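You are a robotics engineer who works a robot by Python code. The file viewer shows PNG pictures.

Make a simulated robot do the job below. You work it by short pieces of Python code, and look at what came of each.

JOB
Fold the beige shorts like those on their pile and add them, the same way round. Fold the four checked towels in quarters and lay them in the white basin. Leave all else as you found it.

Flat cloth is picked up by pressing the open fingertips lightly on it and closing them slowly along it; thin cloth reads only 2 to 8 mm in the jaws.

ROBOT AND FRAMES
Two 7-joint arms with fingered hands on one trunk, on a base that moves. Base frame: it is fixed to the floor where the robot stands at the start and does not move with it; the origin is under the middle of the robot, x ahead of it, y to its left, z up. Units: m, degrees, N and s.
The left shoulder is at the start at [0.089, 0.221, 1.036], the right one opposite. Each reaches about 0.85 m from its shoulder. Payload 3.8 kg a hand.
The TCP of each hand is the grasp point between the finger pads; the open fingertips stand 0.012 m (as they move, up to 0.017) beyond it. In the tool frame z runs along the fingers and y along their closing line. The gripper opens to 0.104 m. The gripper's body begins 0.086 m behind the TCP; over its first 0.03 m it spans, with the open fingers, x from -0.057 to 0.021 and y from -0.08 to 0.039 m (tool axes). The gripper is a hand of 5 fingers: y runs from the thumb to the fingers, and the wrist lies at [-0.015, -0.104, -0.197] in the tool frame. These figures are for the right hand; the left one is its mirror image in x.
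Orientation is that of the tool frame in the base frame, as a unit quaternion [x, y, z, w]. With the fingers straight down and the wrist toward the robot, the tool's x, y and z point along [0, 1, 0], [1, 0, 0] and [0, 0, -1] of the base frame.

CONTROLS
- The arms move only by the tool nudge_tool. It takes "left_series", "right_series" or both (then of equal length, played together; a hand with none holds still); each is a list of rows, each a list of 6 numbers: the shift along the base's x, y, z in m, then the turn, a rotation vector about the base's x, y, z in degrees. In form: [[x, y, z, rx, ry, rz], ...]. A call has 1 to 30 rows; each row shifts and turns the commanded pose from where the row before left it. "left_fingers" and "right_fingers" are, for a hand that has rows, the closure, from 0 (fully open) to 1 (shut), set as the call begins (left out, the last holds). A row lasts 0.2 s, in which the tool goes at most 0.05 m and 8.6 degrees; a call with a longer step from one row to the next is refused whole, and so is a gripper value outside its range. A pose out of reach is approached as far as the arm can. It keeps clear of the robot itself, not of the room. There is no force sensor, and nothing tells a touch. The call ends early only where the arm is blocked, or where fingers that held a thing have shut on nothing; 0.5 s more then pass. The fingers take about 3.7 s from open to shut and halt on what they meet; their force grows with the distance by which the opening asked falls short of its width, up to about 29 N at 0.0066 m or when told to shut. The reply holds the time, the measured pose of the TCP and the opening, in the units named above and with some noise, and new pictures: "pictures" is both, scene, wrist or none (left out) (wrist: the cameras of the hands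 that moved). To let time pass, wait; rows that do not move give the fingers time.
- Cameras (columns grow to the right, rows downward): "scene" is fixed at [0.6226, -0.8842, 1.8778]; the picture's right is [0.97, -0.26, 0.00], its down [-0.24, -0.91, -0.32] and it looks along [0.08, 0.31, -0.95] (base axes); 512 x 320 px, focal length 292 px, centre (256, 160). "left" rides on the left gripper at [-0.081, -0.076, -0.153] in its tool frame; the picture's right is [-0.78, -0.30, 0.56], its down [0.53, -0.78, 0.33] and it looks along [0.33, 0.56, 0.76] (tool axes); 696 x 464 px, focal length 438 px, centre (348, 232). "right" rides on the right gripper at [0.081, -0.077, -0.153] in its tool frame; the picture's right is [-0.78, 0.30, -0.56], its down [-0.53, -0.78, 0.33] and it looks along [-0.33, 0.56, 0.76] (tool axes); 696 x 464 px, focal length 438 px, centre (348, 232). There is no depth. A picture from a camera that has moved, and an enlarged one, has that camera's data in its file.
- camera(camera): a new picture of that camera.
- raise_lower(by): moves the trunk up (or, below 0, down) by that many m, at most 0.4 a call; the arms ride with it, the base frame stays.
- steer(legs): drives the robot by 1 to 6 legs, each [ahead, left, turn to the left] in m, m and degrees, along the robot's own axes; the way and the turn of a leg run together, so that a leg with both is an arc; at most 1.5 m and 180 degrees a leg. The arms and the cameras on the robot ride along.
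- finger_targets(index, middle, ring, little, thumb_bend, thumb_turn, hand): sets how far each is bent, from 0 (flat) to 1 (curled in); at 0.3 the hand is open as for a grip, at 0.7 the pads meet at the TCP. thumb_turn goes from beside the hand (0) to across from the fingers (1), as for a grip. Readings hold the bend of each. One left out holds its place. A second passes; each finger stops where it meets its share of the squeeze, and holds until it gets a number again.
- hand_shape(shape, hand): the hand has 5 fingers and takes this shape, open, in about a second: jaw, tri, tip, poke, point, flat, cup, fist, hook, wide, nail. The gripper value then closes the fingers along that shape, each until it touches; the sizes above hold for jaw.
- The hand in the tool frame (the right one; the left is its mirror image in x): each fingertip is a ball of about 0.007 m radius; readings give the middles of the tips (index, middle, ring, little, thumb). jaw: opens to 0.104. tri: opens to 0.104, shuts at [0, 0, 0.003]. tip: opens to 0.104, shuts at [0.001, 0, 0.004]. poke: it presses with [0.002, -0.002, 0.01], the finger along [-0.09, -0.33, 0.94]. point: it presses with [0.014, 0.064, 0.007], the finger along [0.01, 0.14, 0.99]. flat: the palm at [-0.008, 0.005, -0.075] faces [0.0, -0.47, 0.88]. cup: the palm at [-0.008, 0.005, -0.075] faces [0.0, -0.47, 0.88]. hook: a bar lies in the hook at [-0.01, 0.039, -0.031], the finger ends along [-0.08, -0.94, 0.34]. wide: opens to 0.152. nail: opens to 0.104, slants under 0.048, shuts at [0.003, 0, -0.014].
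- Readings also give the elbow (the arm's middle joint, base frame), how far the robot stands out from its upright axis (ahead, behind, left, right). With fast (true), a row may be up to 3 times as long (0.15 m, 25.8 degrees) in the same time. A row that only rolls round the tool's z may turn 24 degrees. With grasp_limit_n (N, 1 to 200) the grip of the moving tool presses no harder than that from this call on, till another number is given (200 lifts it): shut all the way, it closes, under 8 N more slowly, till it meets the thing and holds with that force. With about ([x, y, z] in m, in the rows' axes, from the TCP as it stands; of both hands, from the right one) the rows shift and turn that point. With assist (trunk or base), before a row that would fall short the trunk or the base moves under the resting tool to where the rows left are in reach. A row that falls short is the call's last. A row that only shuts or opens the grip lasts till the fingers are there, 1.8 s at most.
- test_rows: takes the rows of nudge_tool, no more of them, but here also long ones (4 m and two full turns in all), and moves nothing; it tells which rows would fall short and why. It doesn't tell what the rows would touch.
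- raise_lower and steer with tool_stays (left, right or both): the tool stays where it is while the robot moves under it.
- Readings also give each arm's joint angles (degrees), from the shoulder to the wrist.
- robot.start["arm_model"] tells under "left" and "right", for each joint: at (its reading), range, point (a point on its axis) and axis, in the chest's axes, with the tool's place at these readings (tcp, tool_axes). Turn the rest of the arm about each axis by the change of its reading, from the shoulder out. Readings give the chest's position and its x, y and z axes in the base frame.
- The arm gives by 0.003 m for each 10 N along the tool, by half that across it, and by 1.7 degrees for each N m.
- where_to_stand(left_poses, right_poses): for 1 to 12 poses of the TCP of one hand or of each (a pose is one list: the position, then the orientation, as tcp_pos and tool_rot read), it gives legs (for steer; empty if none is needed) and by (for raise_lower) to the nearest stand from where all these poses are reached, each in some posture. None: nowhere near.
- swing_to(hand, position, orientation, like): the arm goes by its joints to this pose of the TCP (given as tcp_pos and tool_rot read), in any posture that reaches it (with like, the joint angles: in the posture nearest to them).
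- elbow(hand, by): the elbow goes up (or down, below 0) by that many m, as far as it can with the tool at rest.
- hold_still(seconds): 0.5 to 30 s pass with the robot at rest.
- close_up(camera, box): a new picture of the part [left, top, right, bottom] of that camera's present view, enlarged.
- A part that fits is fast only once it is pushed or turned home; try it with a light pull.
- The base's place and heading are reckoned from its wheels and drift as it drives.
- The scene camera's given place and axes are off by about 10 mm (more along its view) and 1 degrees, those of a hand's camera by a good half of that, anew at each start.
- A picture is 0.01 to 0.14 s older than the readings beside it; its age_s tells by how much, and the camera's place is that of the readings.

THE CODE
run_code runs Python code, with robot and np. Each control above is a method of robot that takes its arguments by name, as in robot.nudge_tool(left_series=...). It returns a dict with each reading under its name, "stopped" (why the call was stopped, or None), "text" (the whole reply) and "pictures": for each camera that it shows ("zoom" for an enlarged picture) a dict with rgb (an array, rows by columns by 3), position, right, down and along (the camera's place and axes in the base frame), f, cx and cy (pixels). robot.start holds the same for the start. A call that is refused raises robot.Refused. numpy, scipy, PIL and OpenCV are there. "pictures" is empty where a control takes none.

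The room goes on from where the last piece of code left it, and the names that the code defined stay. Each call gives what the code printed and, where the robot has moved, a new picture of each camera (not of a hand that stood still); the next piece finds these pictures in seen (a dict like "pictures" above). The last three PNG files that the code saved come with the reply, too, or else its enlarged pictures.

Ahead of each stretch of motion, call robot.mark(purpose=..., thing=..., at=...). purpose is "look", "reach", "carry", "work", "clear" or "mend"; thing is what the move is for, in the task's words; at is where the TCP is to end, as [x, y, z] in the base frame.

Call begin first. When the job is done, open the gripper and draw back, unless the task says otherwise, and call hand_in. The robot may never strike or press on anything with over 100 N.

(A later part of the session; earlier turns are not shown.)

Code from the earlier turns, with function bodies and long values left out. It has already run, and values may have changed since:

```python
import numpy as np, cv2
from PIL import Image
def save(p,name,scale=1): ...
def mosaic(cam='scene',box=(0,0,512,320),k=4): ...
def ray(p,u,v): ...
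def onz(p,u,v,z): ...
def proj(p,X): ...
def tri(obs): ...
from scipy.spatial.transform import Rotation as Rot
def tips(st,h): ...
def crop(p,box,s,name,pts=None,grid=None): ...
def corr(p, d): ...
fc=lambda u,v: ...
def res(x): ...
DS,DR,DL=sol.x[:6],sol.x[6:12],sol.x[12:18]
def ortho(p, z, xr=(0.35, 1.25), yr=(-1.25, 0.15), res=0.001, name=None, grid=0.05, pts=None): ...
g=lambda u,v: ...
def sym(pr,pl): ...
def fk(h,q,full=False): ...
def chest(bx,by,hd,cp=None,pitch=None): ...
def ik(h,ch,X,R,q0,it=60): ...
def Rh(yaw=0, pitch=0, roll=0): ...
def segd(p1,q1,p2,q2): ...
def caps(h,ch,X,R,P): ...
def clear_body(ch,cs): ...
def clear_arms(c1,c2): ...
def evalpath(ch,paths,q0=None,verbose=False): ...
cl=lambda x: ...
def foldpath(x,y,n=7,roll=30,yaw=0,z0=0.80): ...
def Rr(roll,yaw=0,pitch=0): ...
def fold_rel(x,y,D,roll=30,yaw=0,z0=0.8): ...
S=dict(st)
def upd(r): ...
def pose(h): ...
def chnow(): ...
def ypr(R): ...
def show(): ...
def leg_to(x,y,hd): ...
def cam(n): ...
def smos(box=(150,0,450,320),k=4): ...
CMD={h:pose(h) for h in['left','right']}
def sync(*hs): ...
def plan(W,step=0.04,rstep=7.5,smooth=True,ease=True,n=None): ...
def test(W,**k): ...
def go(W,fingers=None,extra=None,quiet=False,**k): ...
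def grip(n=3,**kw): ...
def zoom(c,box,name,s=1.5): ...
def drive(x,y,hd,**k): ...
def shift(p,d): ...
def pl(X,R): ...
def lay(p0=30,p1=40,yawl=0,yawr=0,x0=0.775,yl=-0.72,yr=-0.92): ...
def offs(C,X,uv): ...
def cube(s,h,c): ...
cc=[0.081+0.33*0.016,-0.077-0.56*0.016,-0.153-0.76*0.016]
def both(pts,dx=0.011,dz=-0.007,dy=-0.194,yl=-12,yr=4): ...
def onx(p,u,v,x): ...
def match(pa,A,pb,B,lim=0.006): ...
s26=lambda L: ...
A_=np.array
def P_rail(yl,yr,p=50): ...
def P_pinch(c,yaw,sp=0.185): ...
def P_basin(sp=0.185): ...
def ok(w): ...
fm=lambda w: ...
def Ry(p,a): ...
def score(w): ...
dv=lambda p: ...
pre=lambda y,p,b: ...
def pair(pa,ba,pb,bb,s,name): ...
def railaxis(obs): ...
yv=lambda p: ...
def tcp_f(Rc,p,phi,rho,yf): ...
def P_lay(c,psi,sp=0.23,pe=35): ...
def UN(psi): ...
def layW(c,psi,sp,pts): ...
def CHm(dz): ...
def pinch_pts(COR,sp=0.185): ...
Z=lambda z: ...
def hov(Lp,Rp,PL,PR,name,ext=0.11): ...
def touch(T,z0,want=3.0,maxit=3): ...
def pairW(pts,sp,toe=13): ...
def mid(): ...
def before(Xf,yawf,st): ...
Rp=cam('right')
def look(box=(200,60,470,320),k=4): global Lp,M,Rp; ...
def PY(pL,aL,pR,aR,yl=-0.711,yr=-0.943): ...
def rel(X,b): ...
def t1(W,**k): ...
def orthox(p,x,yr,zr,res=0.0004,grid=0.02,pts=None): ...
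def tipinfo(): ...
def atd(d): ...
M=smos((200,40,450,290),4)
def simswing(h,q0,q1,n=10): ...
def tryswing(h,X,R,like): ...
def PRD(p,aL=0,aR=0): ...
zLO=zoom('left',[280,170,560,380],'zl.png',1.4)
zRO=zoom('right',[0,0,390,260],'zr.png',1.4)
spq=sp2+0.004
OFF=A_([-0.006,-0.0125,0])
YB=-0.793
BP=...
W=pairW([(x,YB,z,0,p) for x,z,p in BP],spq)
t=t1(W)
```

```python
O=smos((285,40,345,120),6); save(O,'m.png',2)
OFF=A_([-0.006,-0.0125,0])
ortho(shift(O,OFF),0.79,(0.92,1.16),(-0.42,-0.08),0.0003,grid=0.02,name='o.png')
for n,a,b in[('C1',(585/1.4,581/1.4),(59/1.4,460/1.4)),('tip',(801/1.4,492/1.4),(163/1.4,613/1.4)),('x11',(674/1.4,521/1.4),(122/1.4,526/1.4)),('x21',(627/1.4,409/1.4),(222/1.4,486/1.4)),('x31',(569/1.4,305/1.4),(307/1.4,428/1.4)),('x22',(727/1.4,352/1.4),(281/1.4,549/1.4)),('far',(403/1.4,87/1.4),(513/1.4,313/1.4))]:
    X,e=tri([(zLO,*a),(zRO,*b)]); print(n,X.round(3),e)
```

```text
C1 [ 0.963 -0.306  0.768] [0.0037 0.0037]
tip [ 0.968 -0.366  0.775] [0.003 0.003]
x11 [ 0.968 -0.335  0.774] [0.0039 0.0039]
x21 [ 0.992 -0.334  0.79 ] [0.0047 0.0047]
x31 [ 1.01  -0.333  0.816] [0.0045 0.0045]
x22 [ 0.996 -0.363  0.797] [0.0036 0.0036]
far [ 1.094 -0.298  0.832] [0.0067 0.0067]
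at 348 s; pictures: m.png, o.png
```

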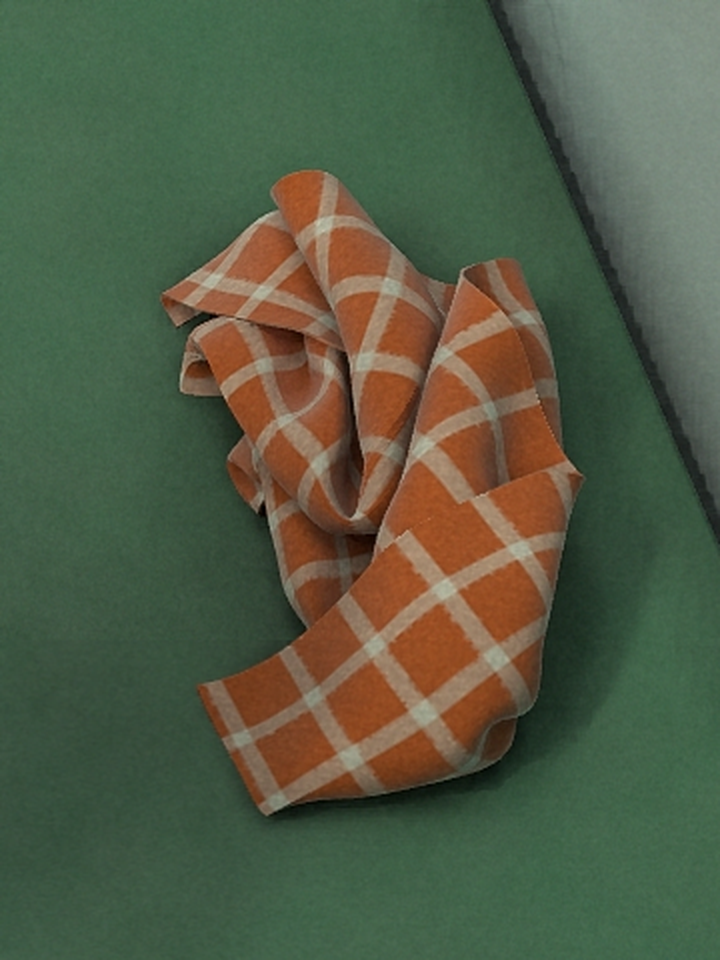

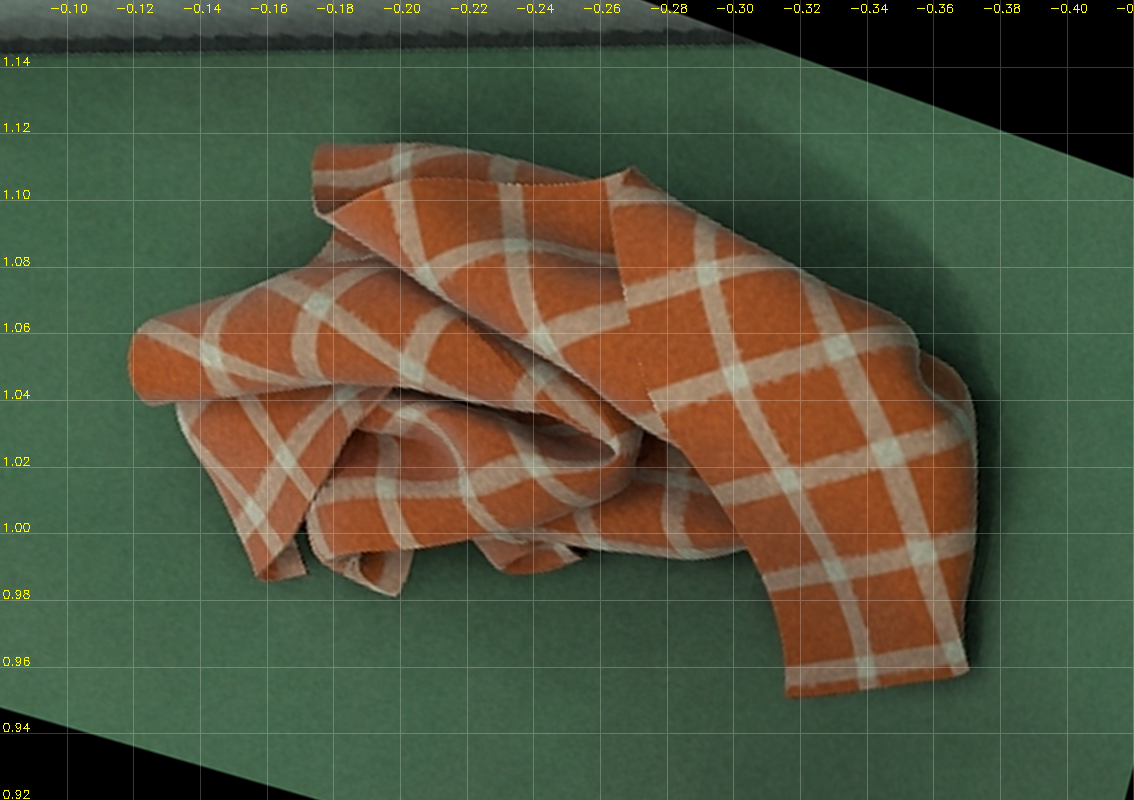

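```python
PO=A_([0.967,-0.333])
robot.mark(purpose='reach',thing='orange checked towel: free corner',at=[0.967,-0.333,0.797])
W={'left':[(A_([0.885,-0.60,0.975]),Rh(-8,14)),(A_([0.94,-0.42,0.94]),Rh(3,5)),(A_([*PO,0.865]),Rh(8,0))],
   'right':[(A_([0.865,-0.875,1.02]),Rh(11,48)),(A_([0.81,-0.82,1.08]),Rh(12,62)),(A_([0.75,-0.76,1.10]),Rh(18,70))]}
r=test(W)
rows,poses=plan(W); w=evalpath(chnow(),{'right':poses['right'][::2]},{h:S[h+'_joint angles'] for h in CMD},verbose=True)
```

```text
rows 13 | every row is in reach
{'err': 0.0, 'body': 0.178, 'arms': 0.05, 'elb': 79.097, 'zmin': 0.988, 'lim': 13.818}
0 right [ 0.868 -0.887  0.968] [ 114.   65. -106.   84.  -65.   29.  158.] 0.0 elbow [ 0.38 -0.92  1.13] body 0.312
1 right [ 0.867 -0.882  0.998] [ 110.   72. -103.   92.  -55.   15.  146.] 0.0 elbow [ 0.34 -0.93  1.12] body 0.318
2 right [ 0.864 -0.873  1.025] [ 84.  76. -76.  97. -27.   6. 113.] 0.0 elbow [ 0.32 -0.93  1.09] body 0.321
3 right [ 0.846 -0.854  1.053] [ 64.  78. -53. 104. -13.   4.  96.] 0.0 elbow [ 0.3  -0.93  1.07] body 0.319
4 right [ 0.817 -0.827  1.076] [ 29.  77. -16. 114.  -5.   1.  85.] 0.0 elbow [ 0.28 -0.92  1.04] body 0.304
5 right [ 0.783 -0.793  1.092] [  7.  71.   7. 123.  -6.   2.  82.] 0.0 elbow [ 0.25 -0.91  1.01] body 0.264
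6 right [ 0.75 -0.76  1.1 ] [ -4.  65.  17. 130.  -7.   4.  80.] 0.0 elbow [ 0.23 -0.89  0.99] body 0.226
at 348 s; pictures: scene
```

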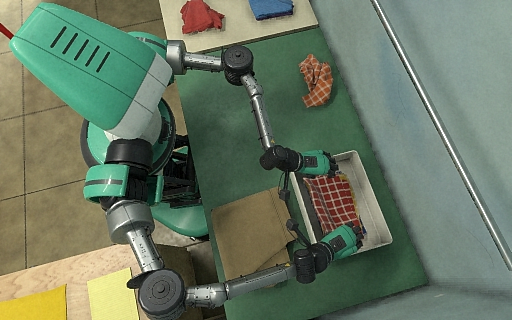

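```python
go({'left':W['left']}); show()
Lp=cam('left'); T=tips(S,'left')
ortho(Lp,0.79,(0.9,1.1),(-0.42,-0.22),0.00025,grid=0.02,pts=[T[0],T[1],T[2],T[4],pose('left')[0]],name='o.png')
```

```text
left [ 0.9677 -0.3336  0.8642] d(mm) [ 0.7 -0.6 -0.8] ypr [ 8.   0.9 -0.6] w 0.037 bend [0.56, 0.56, 0.56, 0.56, 0.55, 1.0]
t 350.5 base [0.3046, -0.4105, -16.2] chest [0.3301, -0.4141, 1.1141] trunk [-0.189, 0.267]
  left [ 0.9677 -0.3336  0.8642] ypr [ 8.   0.9 -0.6] w 0.037 q [87.8, 53.2, -81.2, 98.9, 46.1, -76.7, 73.9] elb [0.6751, -0.058, 1.0671]
  right [ 0.8688 -0.8852  0.9595] ypr [13.2 18.5 -0.3] w 0.0362 q [133.4, 57.4, -135.4, 82.6, -42.9, 23.6, 146.6] elb [0.3939, -0.907, 1.183]
at 350 s; pictures: scene, left, o.png
```

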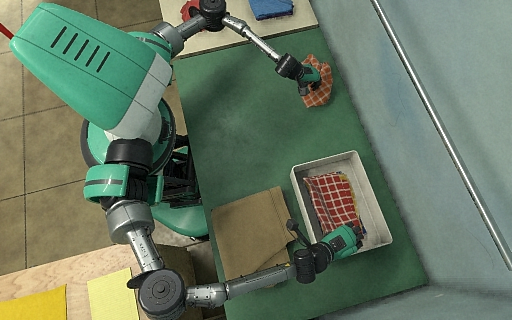

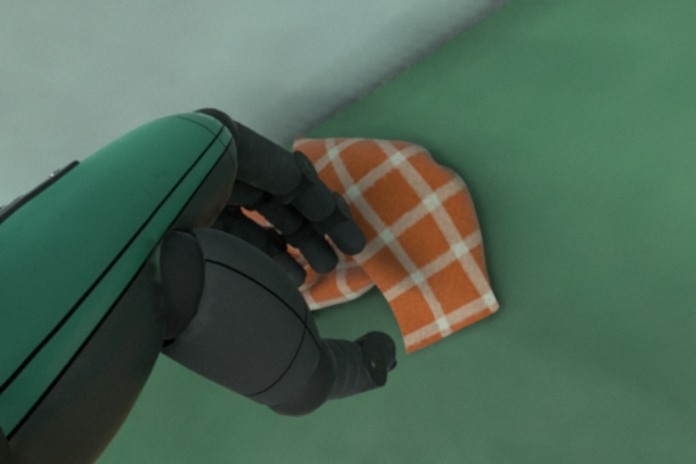

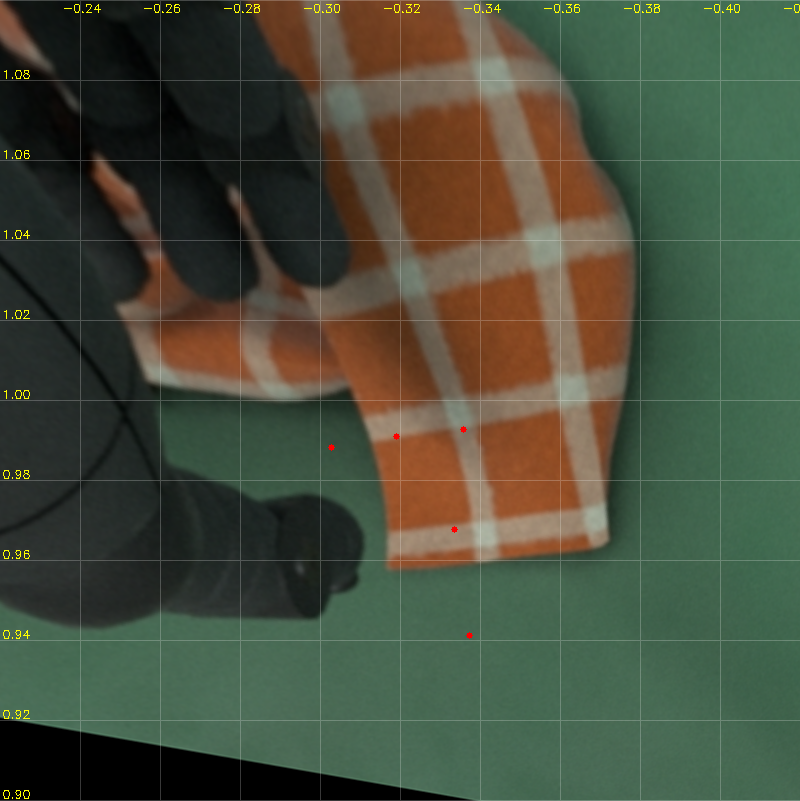

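```python
touch({'left':A_([0.9705,-0.3365])},{'left':0.7935})
Lp=cam('left'); save(Lp,'a.png')
robot.mark(purpose='work',thing='orange checked towel: pinch the corner',at=[0.97,-0.336,0.797])
grip(n=2,left=1)
go({'left':[(A_([0.968,-0.337,0.82]),Rh(8,2)),(A_([0.955,-0.345,0.87]),Rh(6,8))]},step=0.02)
zl=zoom('left',[230,120,590,400],'zl.png',1.3)
```

```text
left [ 0.972  -0.3376  0.7964] d(mm) [ 1.5 -1.1  2.9] ypr [ 8.   1.3 -0.6] w 0.0374 bend [0.56, 0.57, 0.56, 0.56, 0.55, 1.0]
left [ 0.9717 -0.3368  0.7969] d(mm) [ 1.2 -0.3  3.4] w 0.0 bend [0.7, 0.71, 0.72, 0.72, 0.7, 1.0] t 354.4
left [ 0.9564 -0.3457  0.8699] d(mm) [ 1.4 -0.7 -0.1] ypr [ 5.9  9.  -0.2] w 0.0 bend [0.7, 0.71, 0.71, 0.71, 0.7, 1.0]
at 356 s; pictures: scene, left, a.png, zl.png
```

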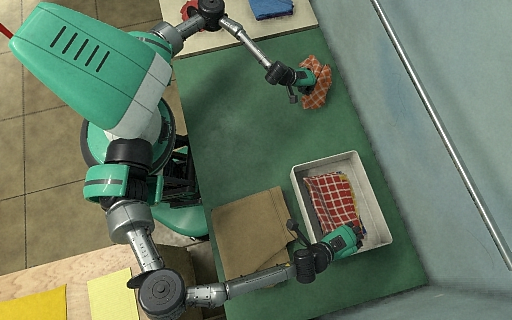

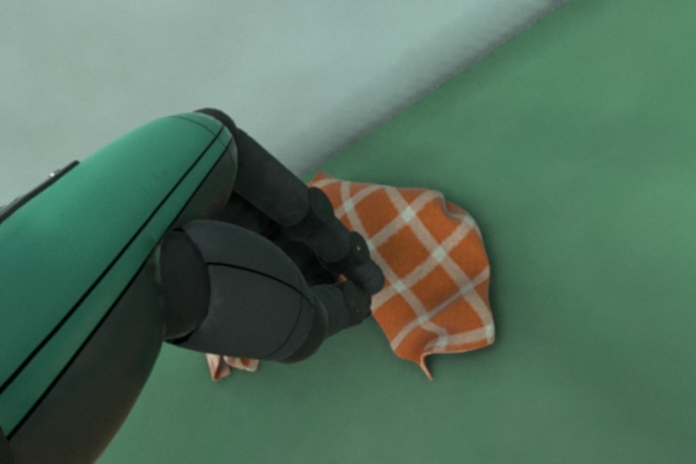

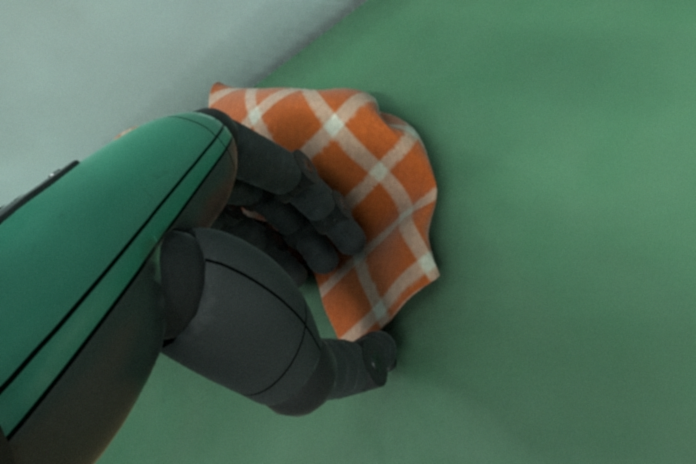

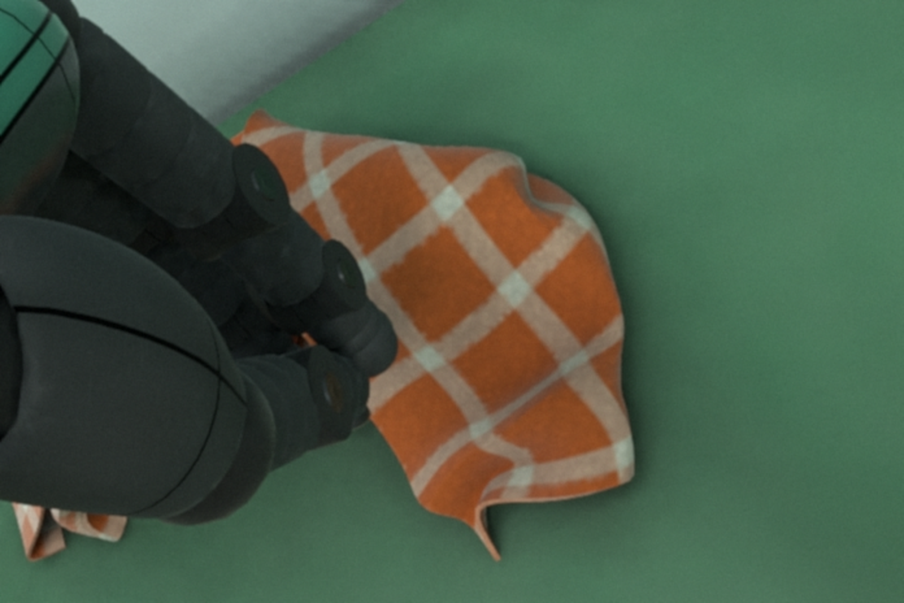

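```python
O=smos((285,60,345,120),6); save(O,'m.png',2.5)
Lp=cam('left'); zl=zoom('left',[370,290,510,400],'zl.png',1.3)
T=tips(S,'left')
ortho(Lp,0.79,(0.9,1.1),(-0.42,-0.22),0.00025,grid=0.02,pts=[T[0],T[1],T[2],T[4],pose('left')[0]],name='o.png')
```

```text
at 356 s; pictures: m.png, zl.png, o.png
```

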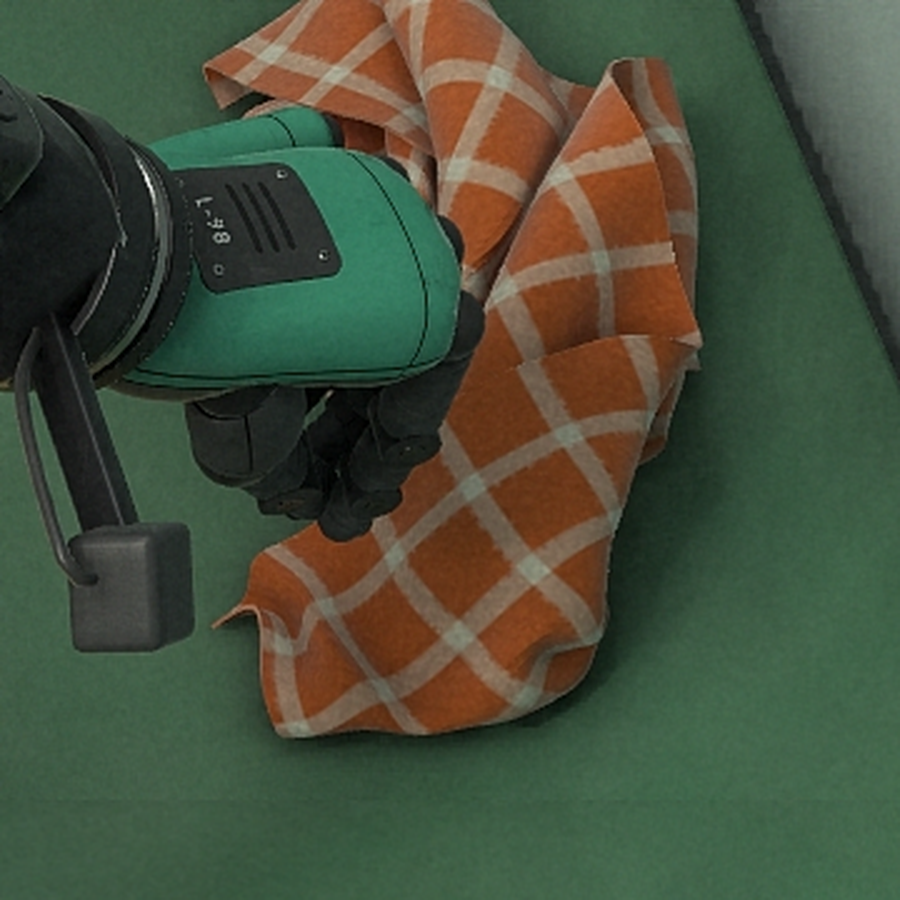

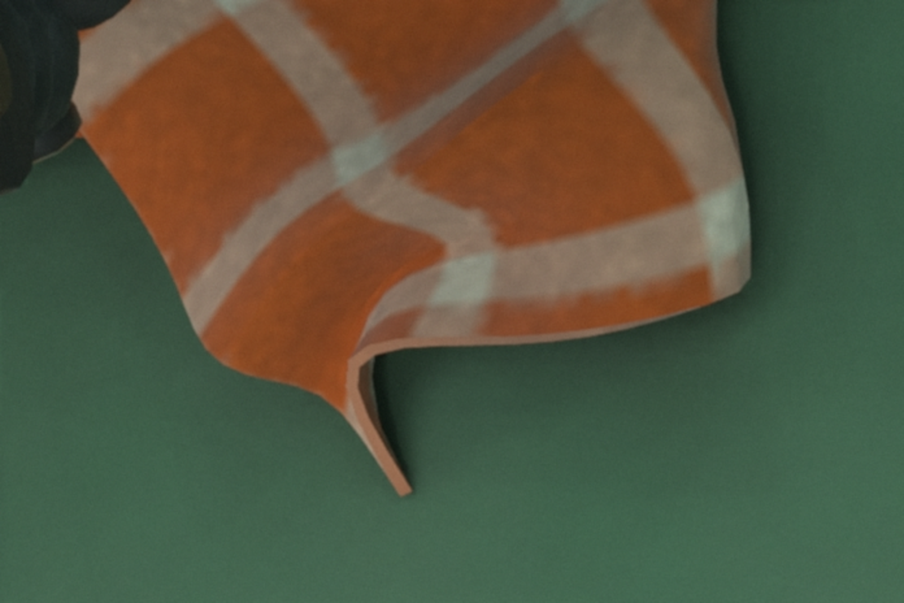

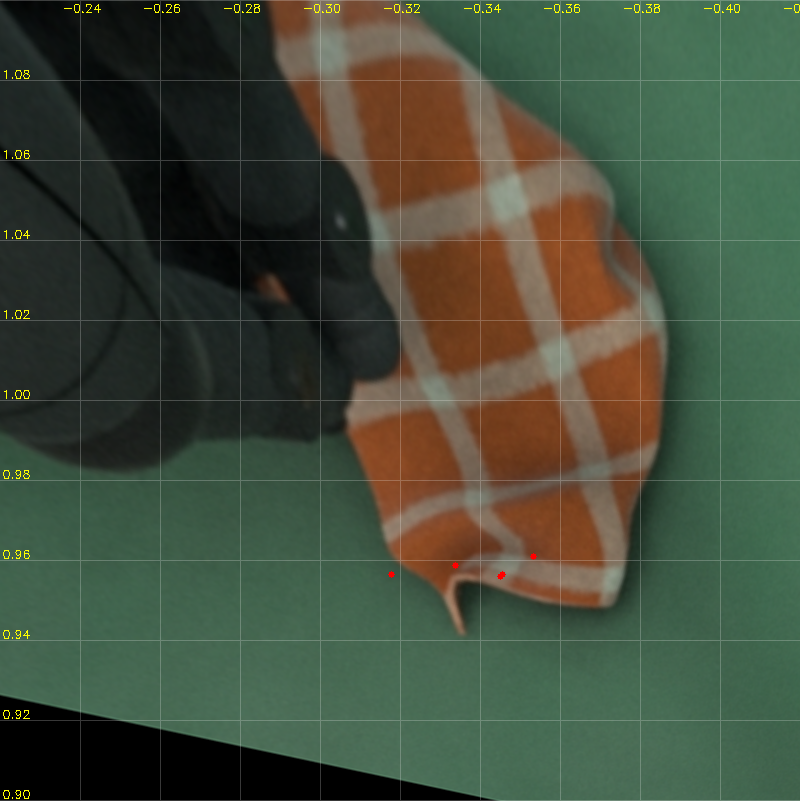

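```python
Os=shift(O,A_([-0.003,-0.0125,0.007]))
for n,a,b in[('tip',(211,629),(404,493)),('crease',(247,603),(355,358)),('row1 col1',(283,650),(468,277)),('row2 col1',(327,608),(357,163)),('row2 edge',(272,548),(197,315)),('row1 col2',(295,730),(725,225)),('row2 col2',(384,692),(578,8))]:
    X,e=tri([(Os,a[0]/2.5,a[1]/2.5),(zl,b[0]/1.3,b[1]/1.3)]); print(n,X.round(3),e, onz(zl,b[0]/1.3,b[1]/1.3,0.79).round(3),onz(zl,b[0]/1.3,b[1]/1.3,0.81).round(3))
print(Lp['position'])
```

```text
tip [ 0.928 -0.351  0.828] [0.0006 0.0006] [ 0.942 -0.335  0.79 ] [ 0.934 -0.344  0.81 ]
crease [ 0.936 -0.354  0.839] [0.0019 0.0019] [ 0.956 -0.333  0.79 ] [ 0.947 -0.342  0.81 ]
row1 col1 [ 0.949 -0.356  0.814] [0.0009 0.0009] [ 0.959 -0.347  0.79 ] [ 0.95  -0.355  0.81 ]
row2 col1 [ 0.966 -0.346  0.811] [0.0018 0.0018] [ 0.975 -0.339  0.79 ] [ 0.965 -0.347  0.81 ]
row2 edge [ 0.957 -0.326  0.812] [0.0026 0.0026] [ 0.966 -0.317  0.79 ] [ 0.957 -0.327  0.81 ]
row1 col2 [ 0.946 -0.378  0.811] [0.0004 0.0004] [ 0.955 -0.373  0.79 ] [ 0.946 -0.378  0.81 ]
row2 col2 [ 0.977 -0.368  0.8  ] [0.0009 0.0009] [ 0.982 -0.366  0.79 ] [ 0.97  -0.372  0.81 ]
[ 0.86346798 -0.42856783  1.00329379]
at 356 s; pictures: none, as the robot has not moved
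```

```python
robot.mark(purpose='mend',thing='orange checked towel: grip the corner again',at=[0.97,-0.343,0.797])
go({'left':[(A_([0.968,-0.343,0.85]),Rh(12,2))]},fingers={'left':0.68},n=4,ease=False)
go({'left':[(A_([0.971,-0.343,0.82]),Rh(12,0)),(A_([0.969,-0.343,0.80]),Rh(12,0)),(A_([0.969,-0.343,0.7935]),Rh(12,0))]},step=0.012)
zl=zoom('left',[250,170,530,420],'zl.png',1.3)
```

```text
left [ 0.9693 -0.3441  0.8499] d(mm) [ 1.3 -1.1 -0.1] ypr [11.8  2.8 -0.2] w 0.0348 bend [0.57, 0.57, 0.57, 0.57, 0.55, 1.0]
left [ 0.9709 -0.3436  0.7965] d(mm) [ 1.9 -0.6  3. ] ypr [11.8  1.6 -0.3] w 0.0341 bend [0.58, 0.58, 0.57, 0.57, 0.57, 1.0]
at 359 s; pictures: scene, left, zl.png
```

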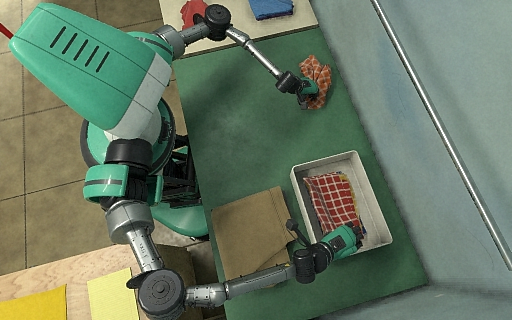

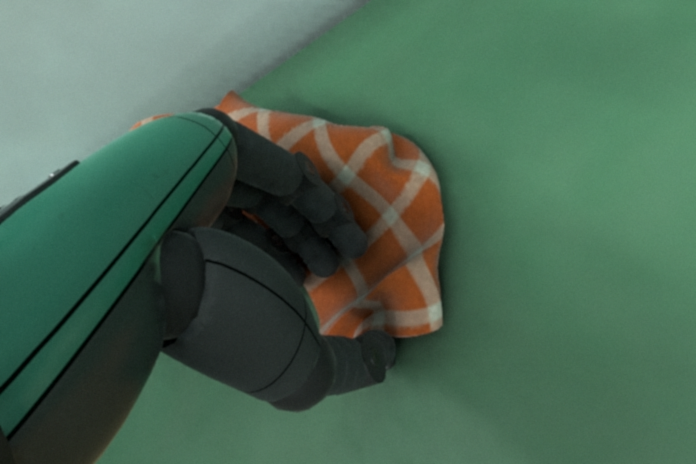

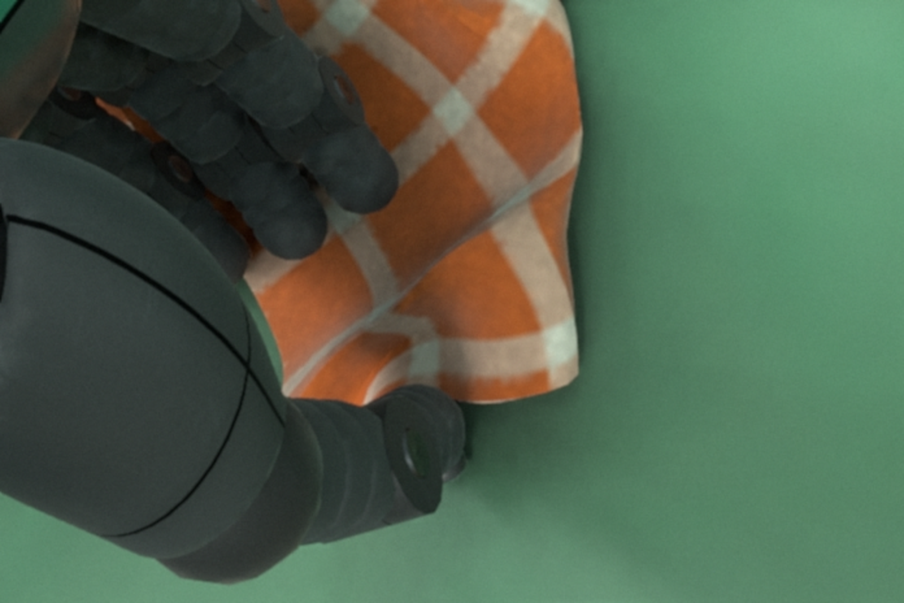

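```python
grip(n=2,left=1)
go({'left':[(A_([0.967,-0.344,0.82]),Rh(11,2)),(A_([0.955,-0.35,0.87]),Rh(8,8))]},step=0.015)
zl=zoom('left',[230,120,590,400],'zl.png',1.3)
```

```text
left [ 0.9707 -0.3442  0.7975] d(mm) [ 1.7 -1.2  4. ] w 0.0 bend [0.68, 0.71, 0.72, 0.72, 0.7, 1.0] t 361.4
left [ 0.9554 -0.3503  0.8699] d(mm) [ 0.4 -0.3 -0.1] ypr [ 8.1  8.9 -0.5] w 0.0 bend [0.68, 0.7, 0.72, 0.72, 0.7, 1.0]
at 363 s; pictures: scene, left, zl.png
```

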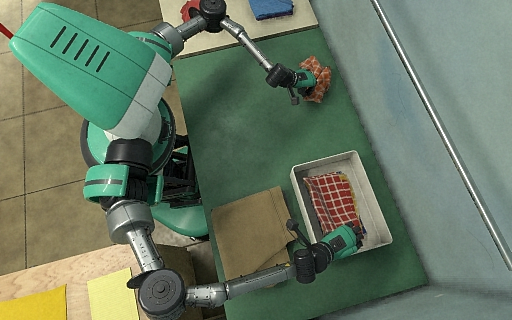

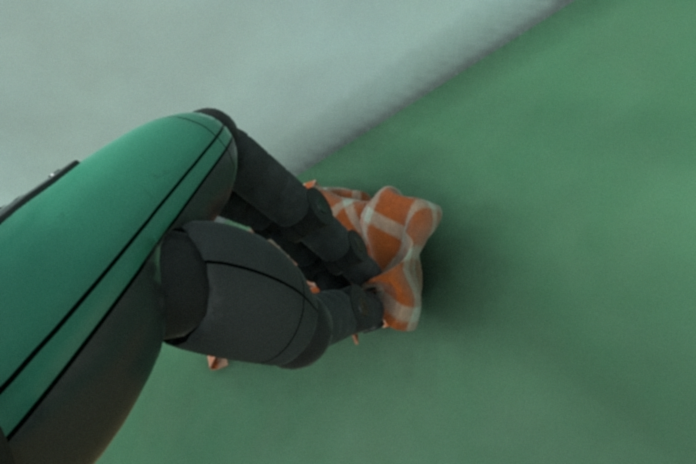

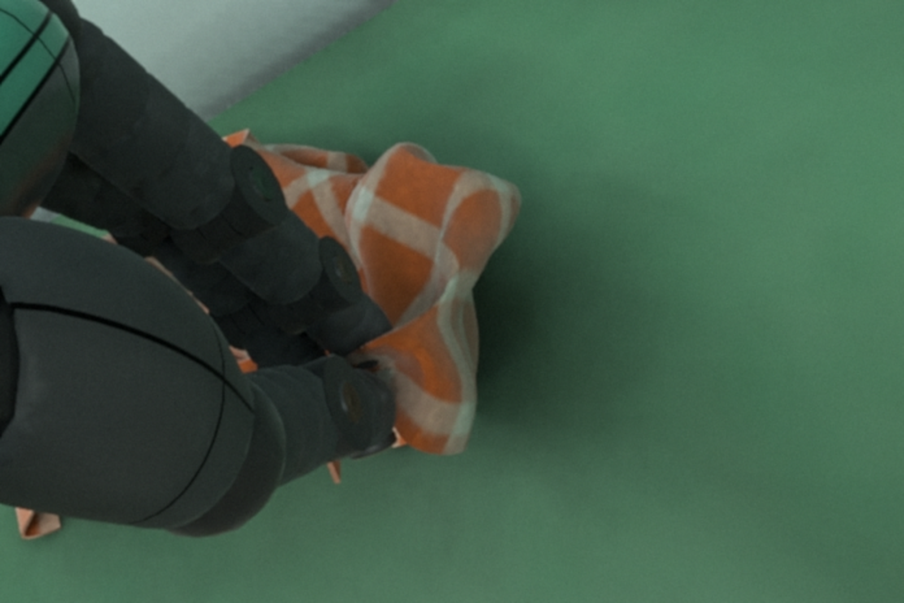

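```python
robot.mark(purpose='work',thing='orange checked towel: lift by the corner to open it',at=[0.85,-0.39,1.39])
W={'left':[(A_([0.93,-0.35,1.0]),Rh(4,20)),(A_([0.885,-0.365,1.2]),Rh(-4,36)),(A_([0.85,-0.39,1.39]),Rh(-12,50))]}
r=test(W)
if 'every row' in r['text']:
    go(W,step=0.04); show(); upd(robot.hold_still(seconds=1.0))
    look((230,0,380,150),6)
```

```text
rows 15 | every row is in reach
{'err': 0.0, 'body': 0.081, 'arms': 9.0, 'elb': 108.095, 'zmin': 1.065, 'lim': 18.809}
left [ 0.851  -0.3911  1.3901] d(mm) [ 1.  -1.1  0.1] ypr [-12.2  50.6  -0.1] w 0.0 bend [0.67, 0.7, 0.72, 0.72, 0.7, 1.0]
t 366.7 base [0.3046, -0.4105, -16.2] chest [0.33, -0.4137, 1.1145] trunk [-0.189, 0.267]
  left [ 0.851  -0.3911  1.3901] ypr [-12.2  50.6  -0.1] w 0.0 q [128.4, 46.2, -58.8, 109.5, 46.5, -89.7, 53.4] elb [0.663, -0.0789, 1.223]
  right [ 0.869  -0.8851  0.959 ] ypr [13.2 18.5 -0.3] w 0.0362 q [133.3, 57.3, -135.4, 82.5, -42.8, 23.6, 146.5] elb [0.3941, -0.907, 1.1839]
at 372 s; pictures: scene, left, m.png
```

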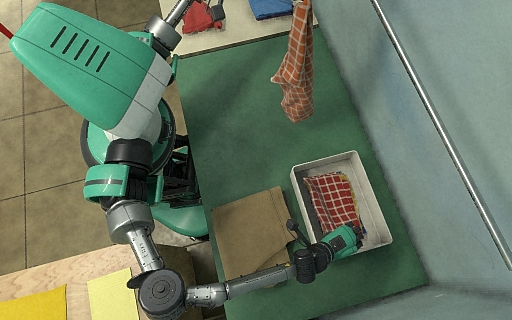

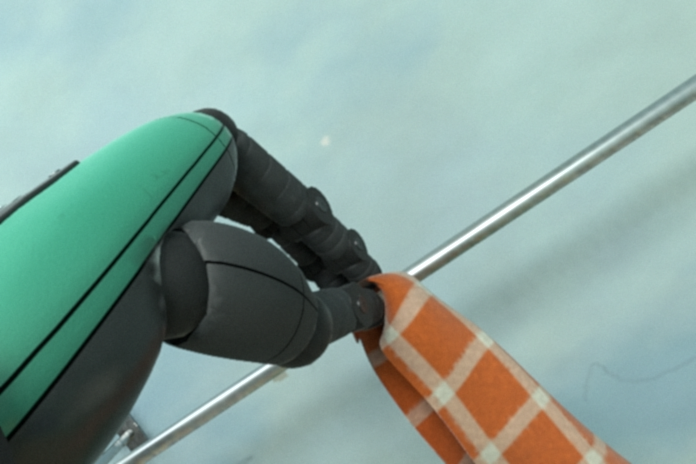

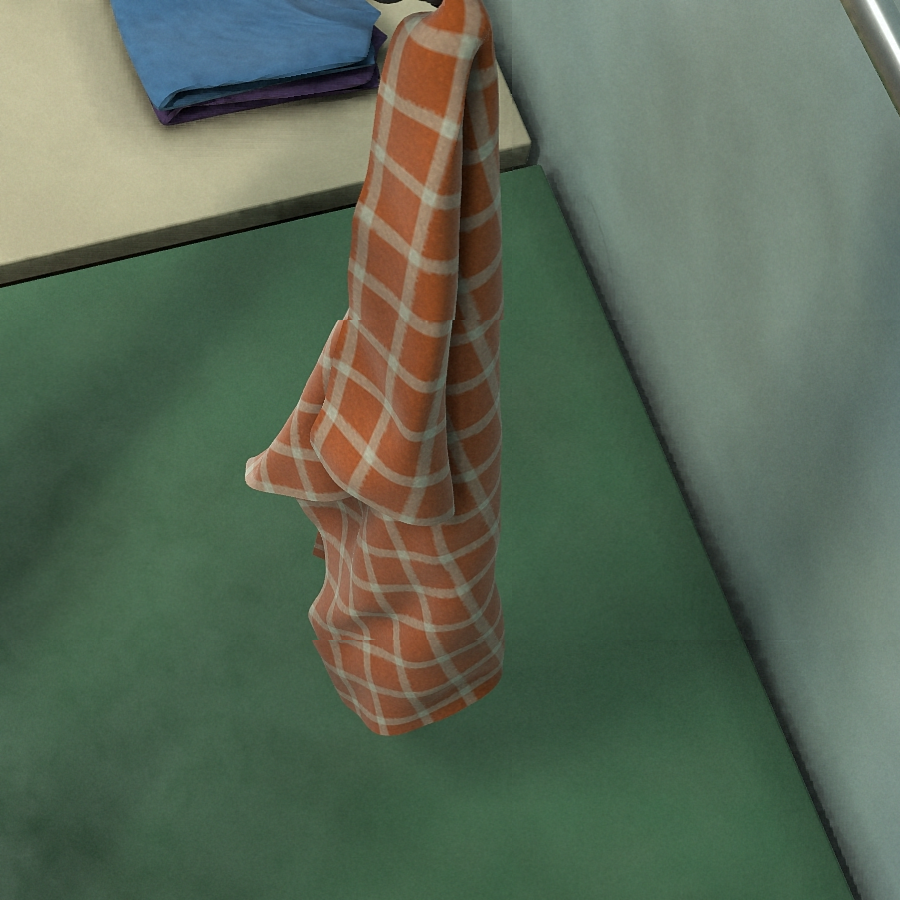

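```python
z1=corr(robot.close_up(camera='scene',box=[250,45,340,101])['pictures']['zoom'],DS); save(z1,'a.png',2)
z2=corr(robot.close_up(camera='scene',box=[250,75,340,131])['pictures']['zoom'],DS); save(z2,'b.png',2)
def online(p,u,v,xy):
    o,d=ray(p,u,v); t=((xy[0]-o[0])*d[0]+(xy[1]-o[1])*d[1])/(d[0]**2+d[1]**2); return o+t*d
for uv in[(385,735),(500,680),(246,470),(455,520),(315,440),(316,555),(310,615),(460,10)]: print(uv,online(M,*uv,(0.865,-0.385)).round(3))
```

```text
(385, 735) [ 0.897 -0.403  0.779]
(500, 680) [ 0.942 -0.442  0.908]
(246, 470) [ 0.797 -0.362  1.068]
(455, 520) [ 0.902 -0.407  1.047]
(315, 440) [ 0.83  -0.371  1.095]
(316, 555) [ 0.839 -0.374  0.986]
(310, 615) [ 0.841 -0.374  0.918]
(460, 10) [ 0.861 -0.383  1.366]
at 372 s; pictures: a.png, b.png
```

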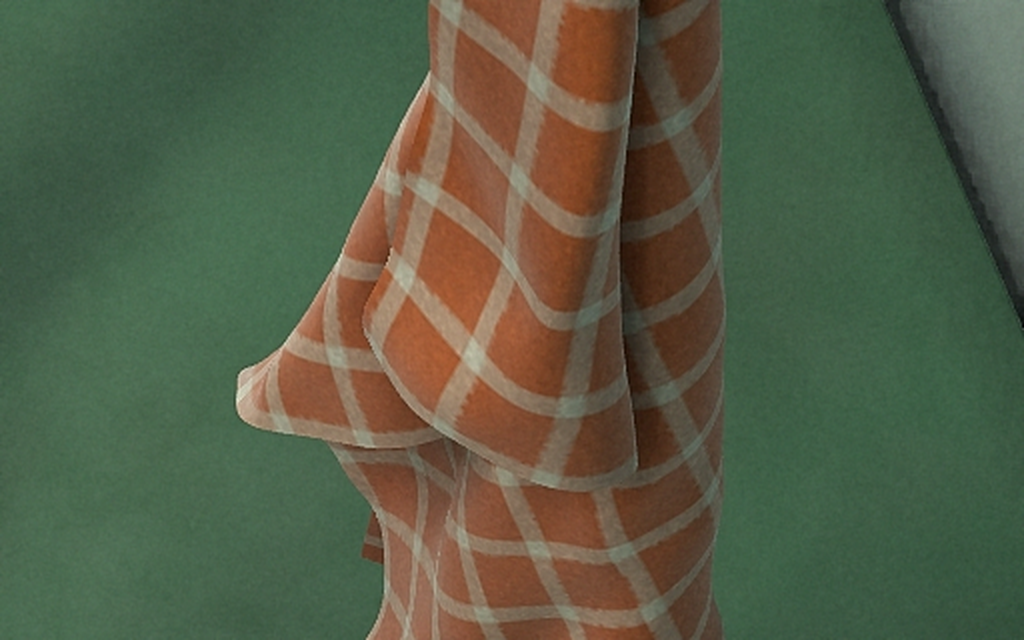

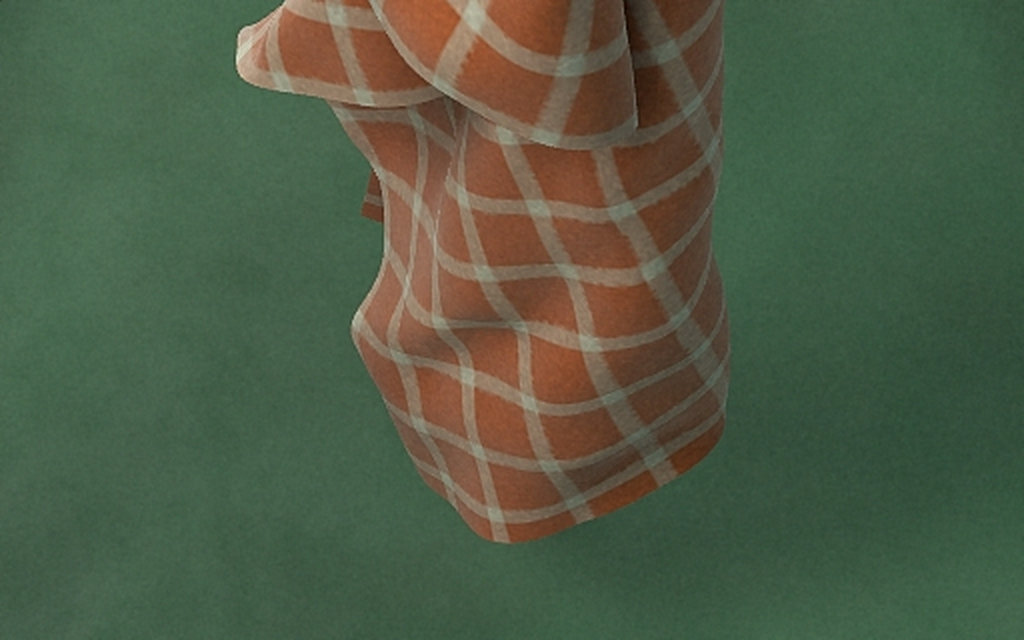

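```python
robot.mark(purpose='reach',thing='orange checked towel: second corner',at=[0.82,-0.40,1.12])
drive(0.135,-0.355,5,tool_stays='left'); sync('left')
look((230,0,380,170),6)
def HS(yaw,p,rho): return Rh(yaw,p)@Rot.from_euler('z',rho,degrees=True).as_matrix()
print(HS(0,90,90).round(2))
```

```text
t 376.7 base [0.1413, -0.3526, 5.3] chest [0.1638, -0.3517, 1.1146] trunk [-0.189, 0.267]
  left [ 0.8548 -0.3873  1.3894] ypr [-11.8  50.8   0.1] w 0.0 q [126.8, -3.9, -64.3, 42.4, 42.0, -49.8, 39.0] elb [0.4391, -0.1501, 1.246]
  right [ 0.8383 -0.5913  0.9592] ypr [34.9 18.5 -0.4] w 0.0362 q [133.2, 57.3, -135.4, 82.5, -42.8, 23.6, 146.5] elb [0.4038, -0.7861, 1.1841]
[[ 0.  0.  1.]
 [ 0. -1.  0.]
 [ 1.  0. -0.]]
at 379 s; pictures: scene, right, left, m.png
```

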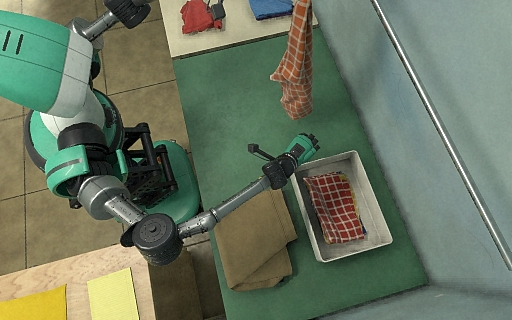

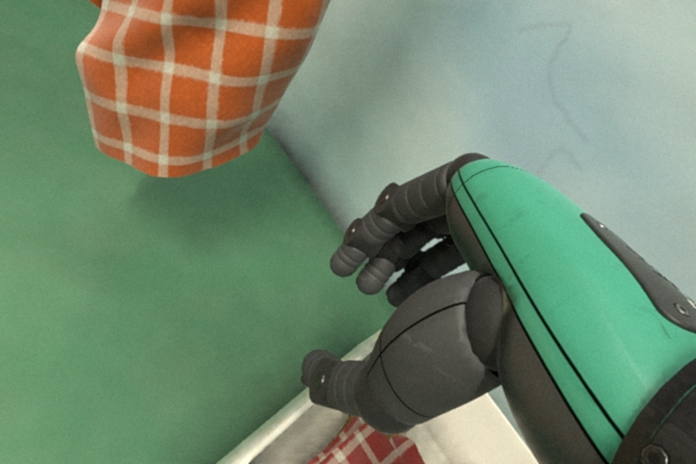

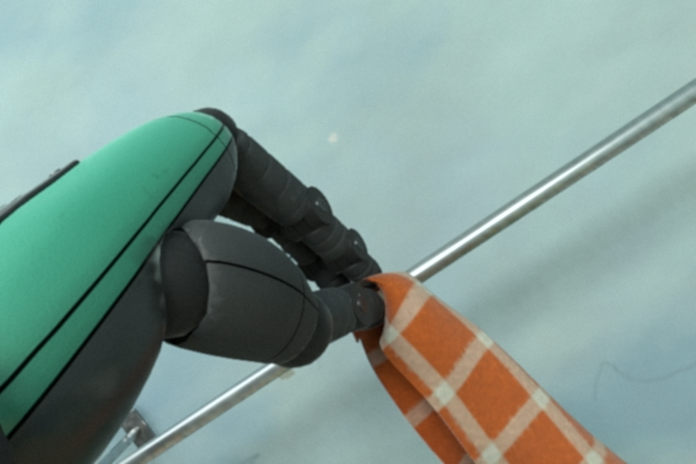

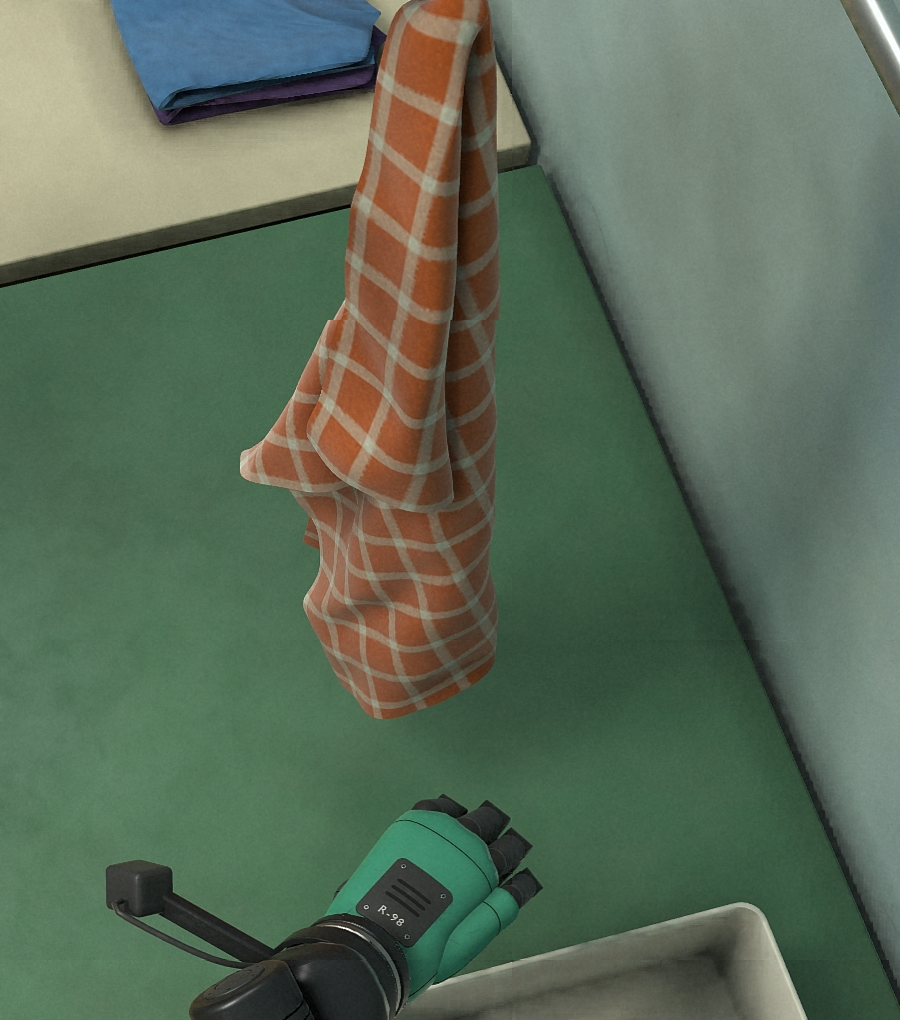

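```python
for Rm,Rf in[(HS(33,50,25),HS(30,80,80)),(HS(33,52,5),HS(30,80,70)),(HS(33,40,40),HS(30,75,70))]:
    W={'right':[(A_([0.80,-0.575,1.03]),Rm),(A_([0.71,-0.48,1.11]),Rf)]}
    Wt={'right':W['right']+[(A_([0.835,-0.405,1.11]),Rf)]}
    r=test(Wt,rstep=8)
    rows,poses=plan(Wt,rstep=8); w=evalpath(chnow(),{'right':poses['right'][1::3]},{h:S[h+'_joint angles'] for h in CMD},verbose=True)
```

```text
rows 19 | right hand would fall short: row 9, 10, 11, 12, 13, 14, 15, 16 (row 9: joint 2, 7 at its end (1 is at the shoulder); short by 0.01 m and 4.0 degrees; another posture of the arm reaches the last pose; with assist the robot looks for a place from which the rows are in reach)
{'err': 0.087, 'body': 0.311, 'arms': 9.0, 'elb': 84.916, 'zmin': 1.105, 'lim': 1.0}
0 right [ 0.829 -0.591  0.98 ] [ 126.   68. -121.   91.  -66.   19.  169.] 0.0 elbow [ 0.38 -0.81  1.15] body 0.312
1 right [ 0.808 -0.58   1.018] [  34.   31.    7.  108. -130.   53.  171.] 0.0658 elbow [ 0.36 -0.71  0.89] body 0.231
2 right [ 0.779 -0.562  1.053] [  40.  -17.   29.  121. -156.   69.  171.] 0.0001 elbow [ 0.38 -0.48  0.87] body 0.089
3 right [ 0.737 -0.529  1.089] [  37.  -22.   23.  135. -163.   66.  171.] 0.1437 elbow [ 0.36 -0.46  0.87] body 0.063
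4 right [ 0.711 -0.488  1.109] [  18.  -22.    4.  141. -163.   49.  171.] 0.2767 elbow [ 0.28 -0.45  0.84] body -0.005
5 right [ 0.768 -0.437  1.11 ] [  30.  -22.    9.  129. -163.   41.  171.] 0.2893 elbow [ 0.33 -0.45  0.86] body 0.036
rows 19 | every row is in reach
{'err': 0.0, 'body': 0.146, 'arms': 9.0, 'elb': 85.351, 'zmin': 0.841, 'lim': 4.198}
0 right [ 0.826 -0.589  0.986] [ 118.   70. -111.   92.  -64.   20.  159.] 0.0 elbow [ 0.37 -0.82  1.13] body 0.316
1 right [ 0.801 -0.576  1.029] [ 78.  81. -71. 106. -45.  -1. 134.] 0.0 elbow [ 0.32 -0.84  1.09] body 0.318
2 right [ 0.768 -0.555  1.063] [ 84.  85. -78. 121. -26. -22. 135.] 0.0 elbow [ 0.3  -0.85  1.1 ] body 0.29
3 right [ 0.732 -0.525  1.094] [ 77.  84. -70. 134. -15. -47. 141.] 0.0 elbow [ 0.31 -0.85  1.09] body 0.234
4 right [ 0.711 -0.488  1.109] [ 63.  68. -55. 140. -10. -74. 145.] 0.0 elbow [ 0.36 -0.82  1.04] body 0.169
5 right [ 0.768 -0.437  1.11 ] [ 54.  40. -42. 125. -19. -74. 129.] 0.0 elbow [ 0.42 -0.72  0.95] body 0.198
rows 18 | right hand would fall short: row 7, 8, 9, 10, 11, 12, 13, 14, 15, 16, 18 (row 7: joint 5, 7 at its end (1 is at the shoulder); short by 0.016 m and 8.0 degrees; another posture of the arm reaches the last pose; with assist the robot looks for a place from which the rows are in reach)
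{'err': 0.034, 'body': 0.31, 'arms': 9.0, 'elb': 84.196, 'zmin': 1.115, 'lim': 1.0}
0 right [ 0.834 -0.592  0.975] [ 135.   62. -135.   89.  -62.   18.  171.] 0.0035 elbow [ 0.39 -0.8   1.18] body 0.302
1 right [ 0.816 -0.584  1.008] [ 142.   69. -137.  105.   50.  -20.   74.] 0.0 elbow [ 0.35 -0.82  1.17] body 0.305
2 right [ 0.788 -0.567  1.044] [109.  79. -96. 119.  27. -41. 102.] 0.0 elbow [ 0.34 -0.84  1.12] body 0.285
3 right [ 0.734 -0.524  1.091] [ 96.  79. -81. 135.  11. -60. 132.] 0.0 elbow [ 0.33 -0.84  1.1 ] body 0.213
4 right [ 0.713 -0.471  1.11 ] [ 76.  63. -64. 138.  -2. -83. 144.] 0.0 elbow [ 0.39 -0.8   1.05] body 0.156
5 right [ 0.811 -0.415  1.11 ] [ 67.  38. -51. 114. -11. -75. 130.] 0.0 elbow [ 0.45 -0.71  0.99] body 0.224
at 379 s; pictures: scene
```

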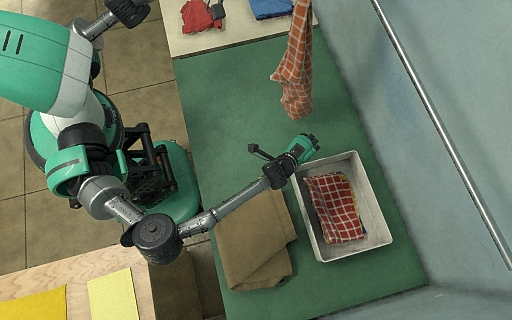

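```python
Rf=HS(30,80,70)
W={'right':[(A_([0.805,-0.575,1.03]),HS(33,52,3)),(A_([0.725,-0.475,1.115]),Rf)]}
t=t1({'right':W['right']+[(A_([0.835,-0.405,1.11]),Rf)]},rstep=8); print(t[:100])
if 'every row' in t:
    go(W,rstep=8,fingers={'right':0.58}); show()
    look((230,0,380,170),6); save(Rp,'r.png',1.5)
```

```text
every row is in reach
right fingertips at the last pose, as now bent (base frame): [[0.851, -0.419, 
right [ 0.7244 -0.473   1.1142] d(mm) [-0.6  2.  -0.8] ypr [-57.   19.6  79.3] w 0.0427 bend [0.53, 0.53, 0.53, 0.53, 0.54, 1.0]
t 383.1 base [0.1412, -0.3527, 5.3] chest [0.1638, -0.3516, 1.1142] trunk [-0.189, 0.267]
  left [ 0.854  -0.3878  1.3896] ypr [-11.8  50.9   0.2] w 0.0 q [127.0, -4.0, -64.3, 42.3, 42.1, -49.8, 38.9] elb [0.4391, -0.1501, 1.246]
  right [ 0.7244 -0.473   1.1142] ypr [-57.   19.6  79.3] w 0.0427 q [51.0, 52.2, -40.1, 136.1, -14.3, -77.9, 134.1] elb [0.3859, -0.773, 0.9731]
at 383 s; pictures: scene, right, m.png, r.png
```

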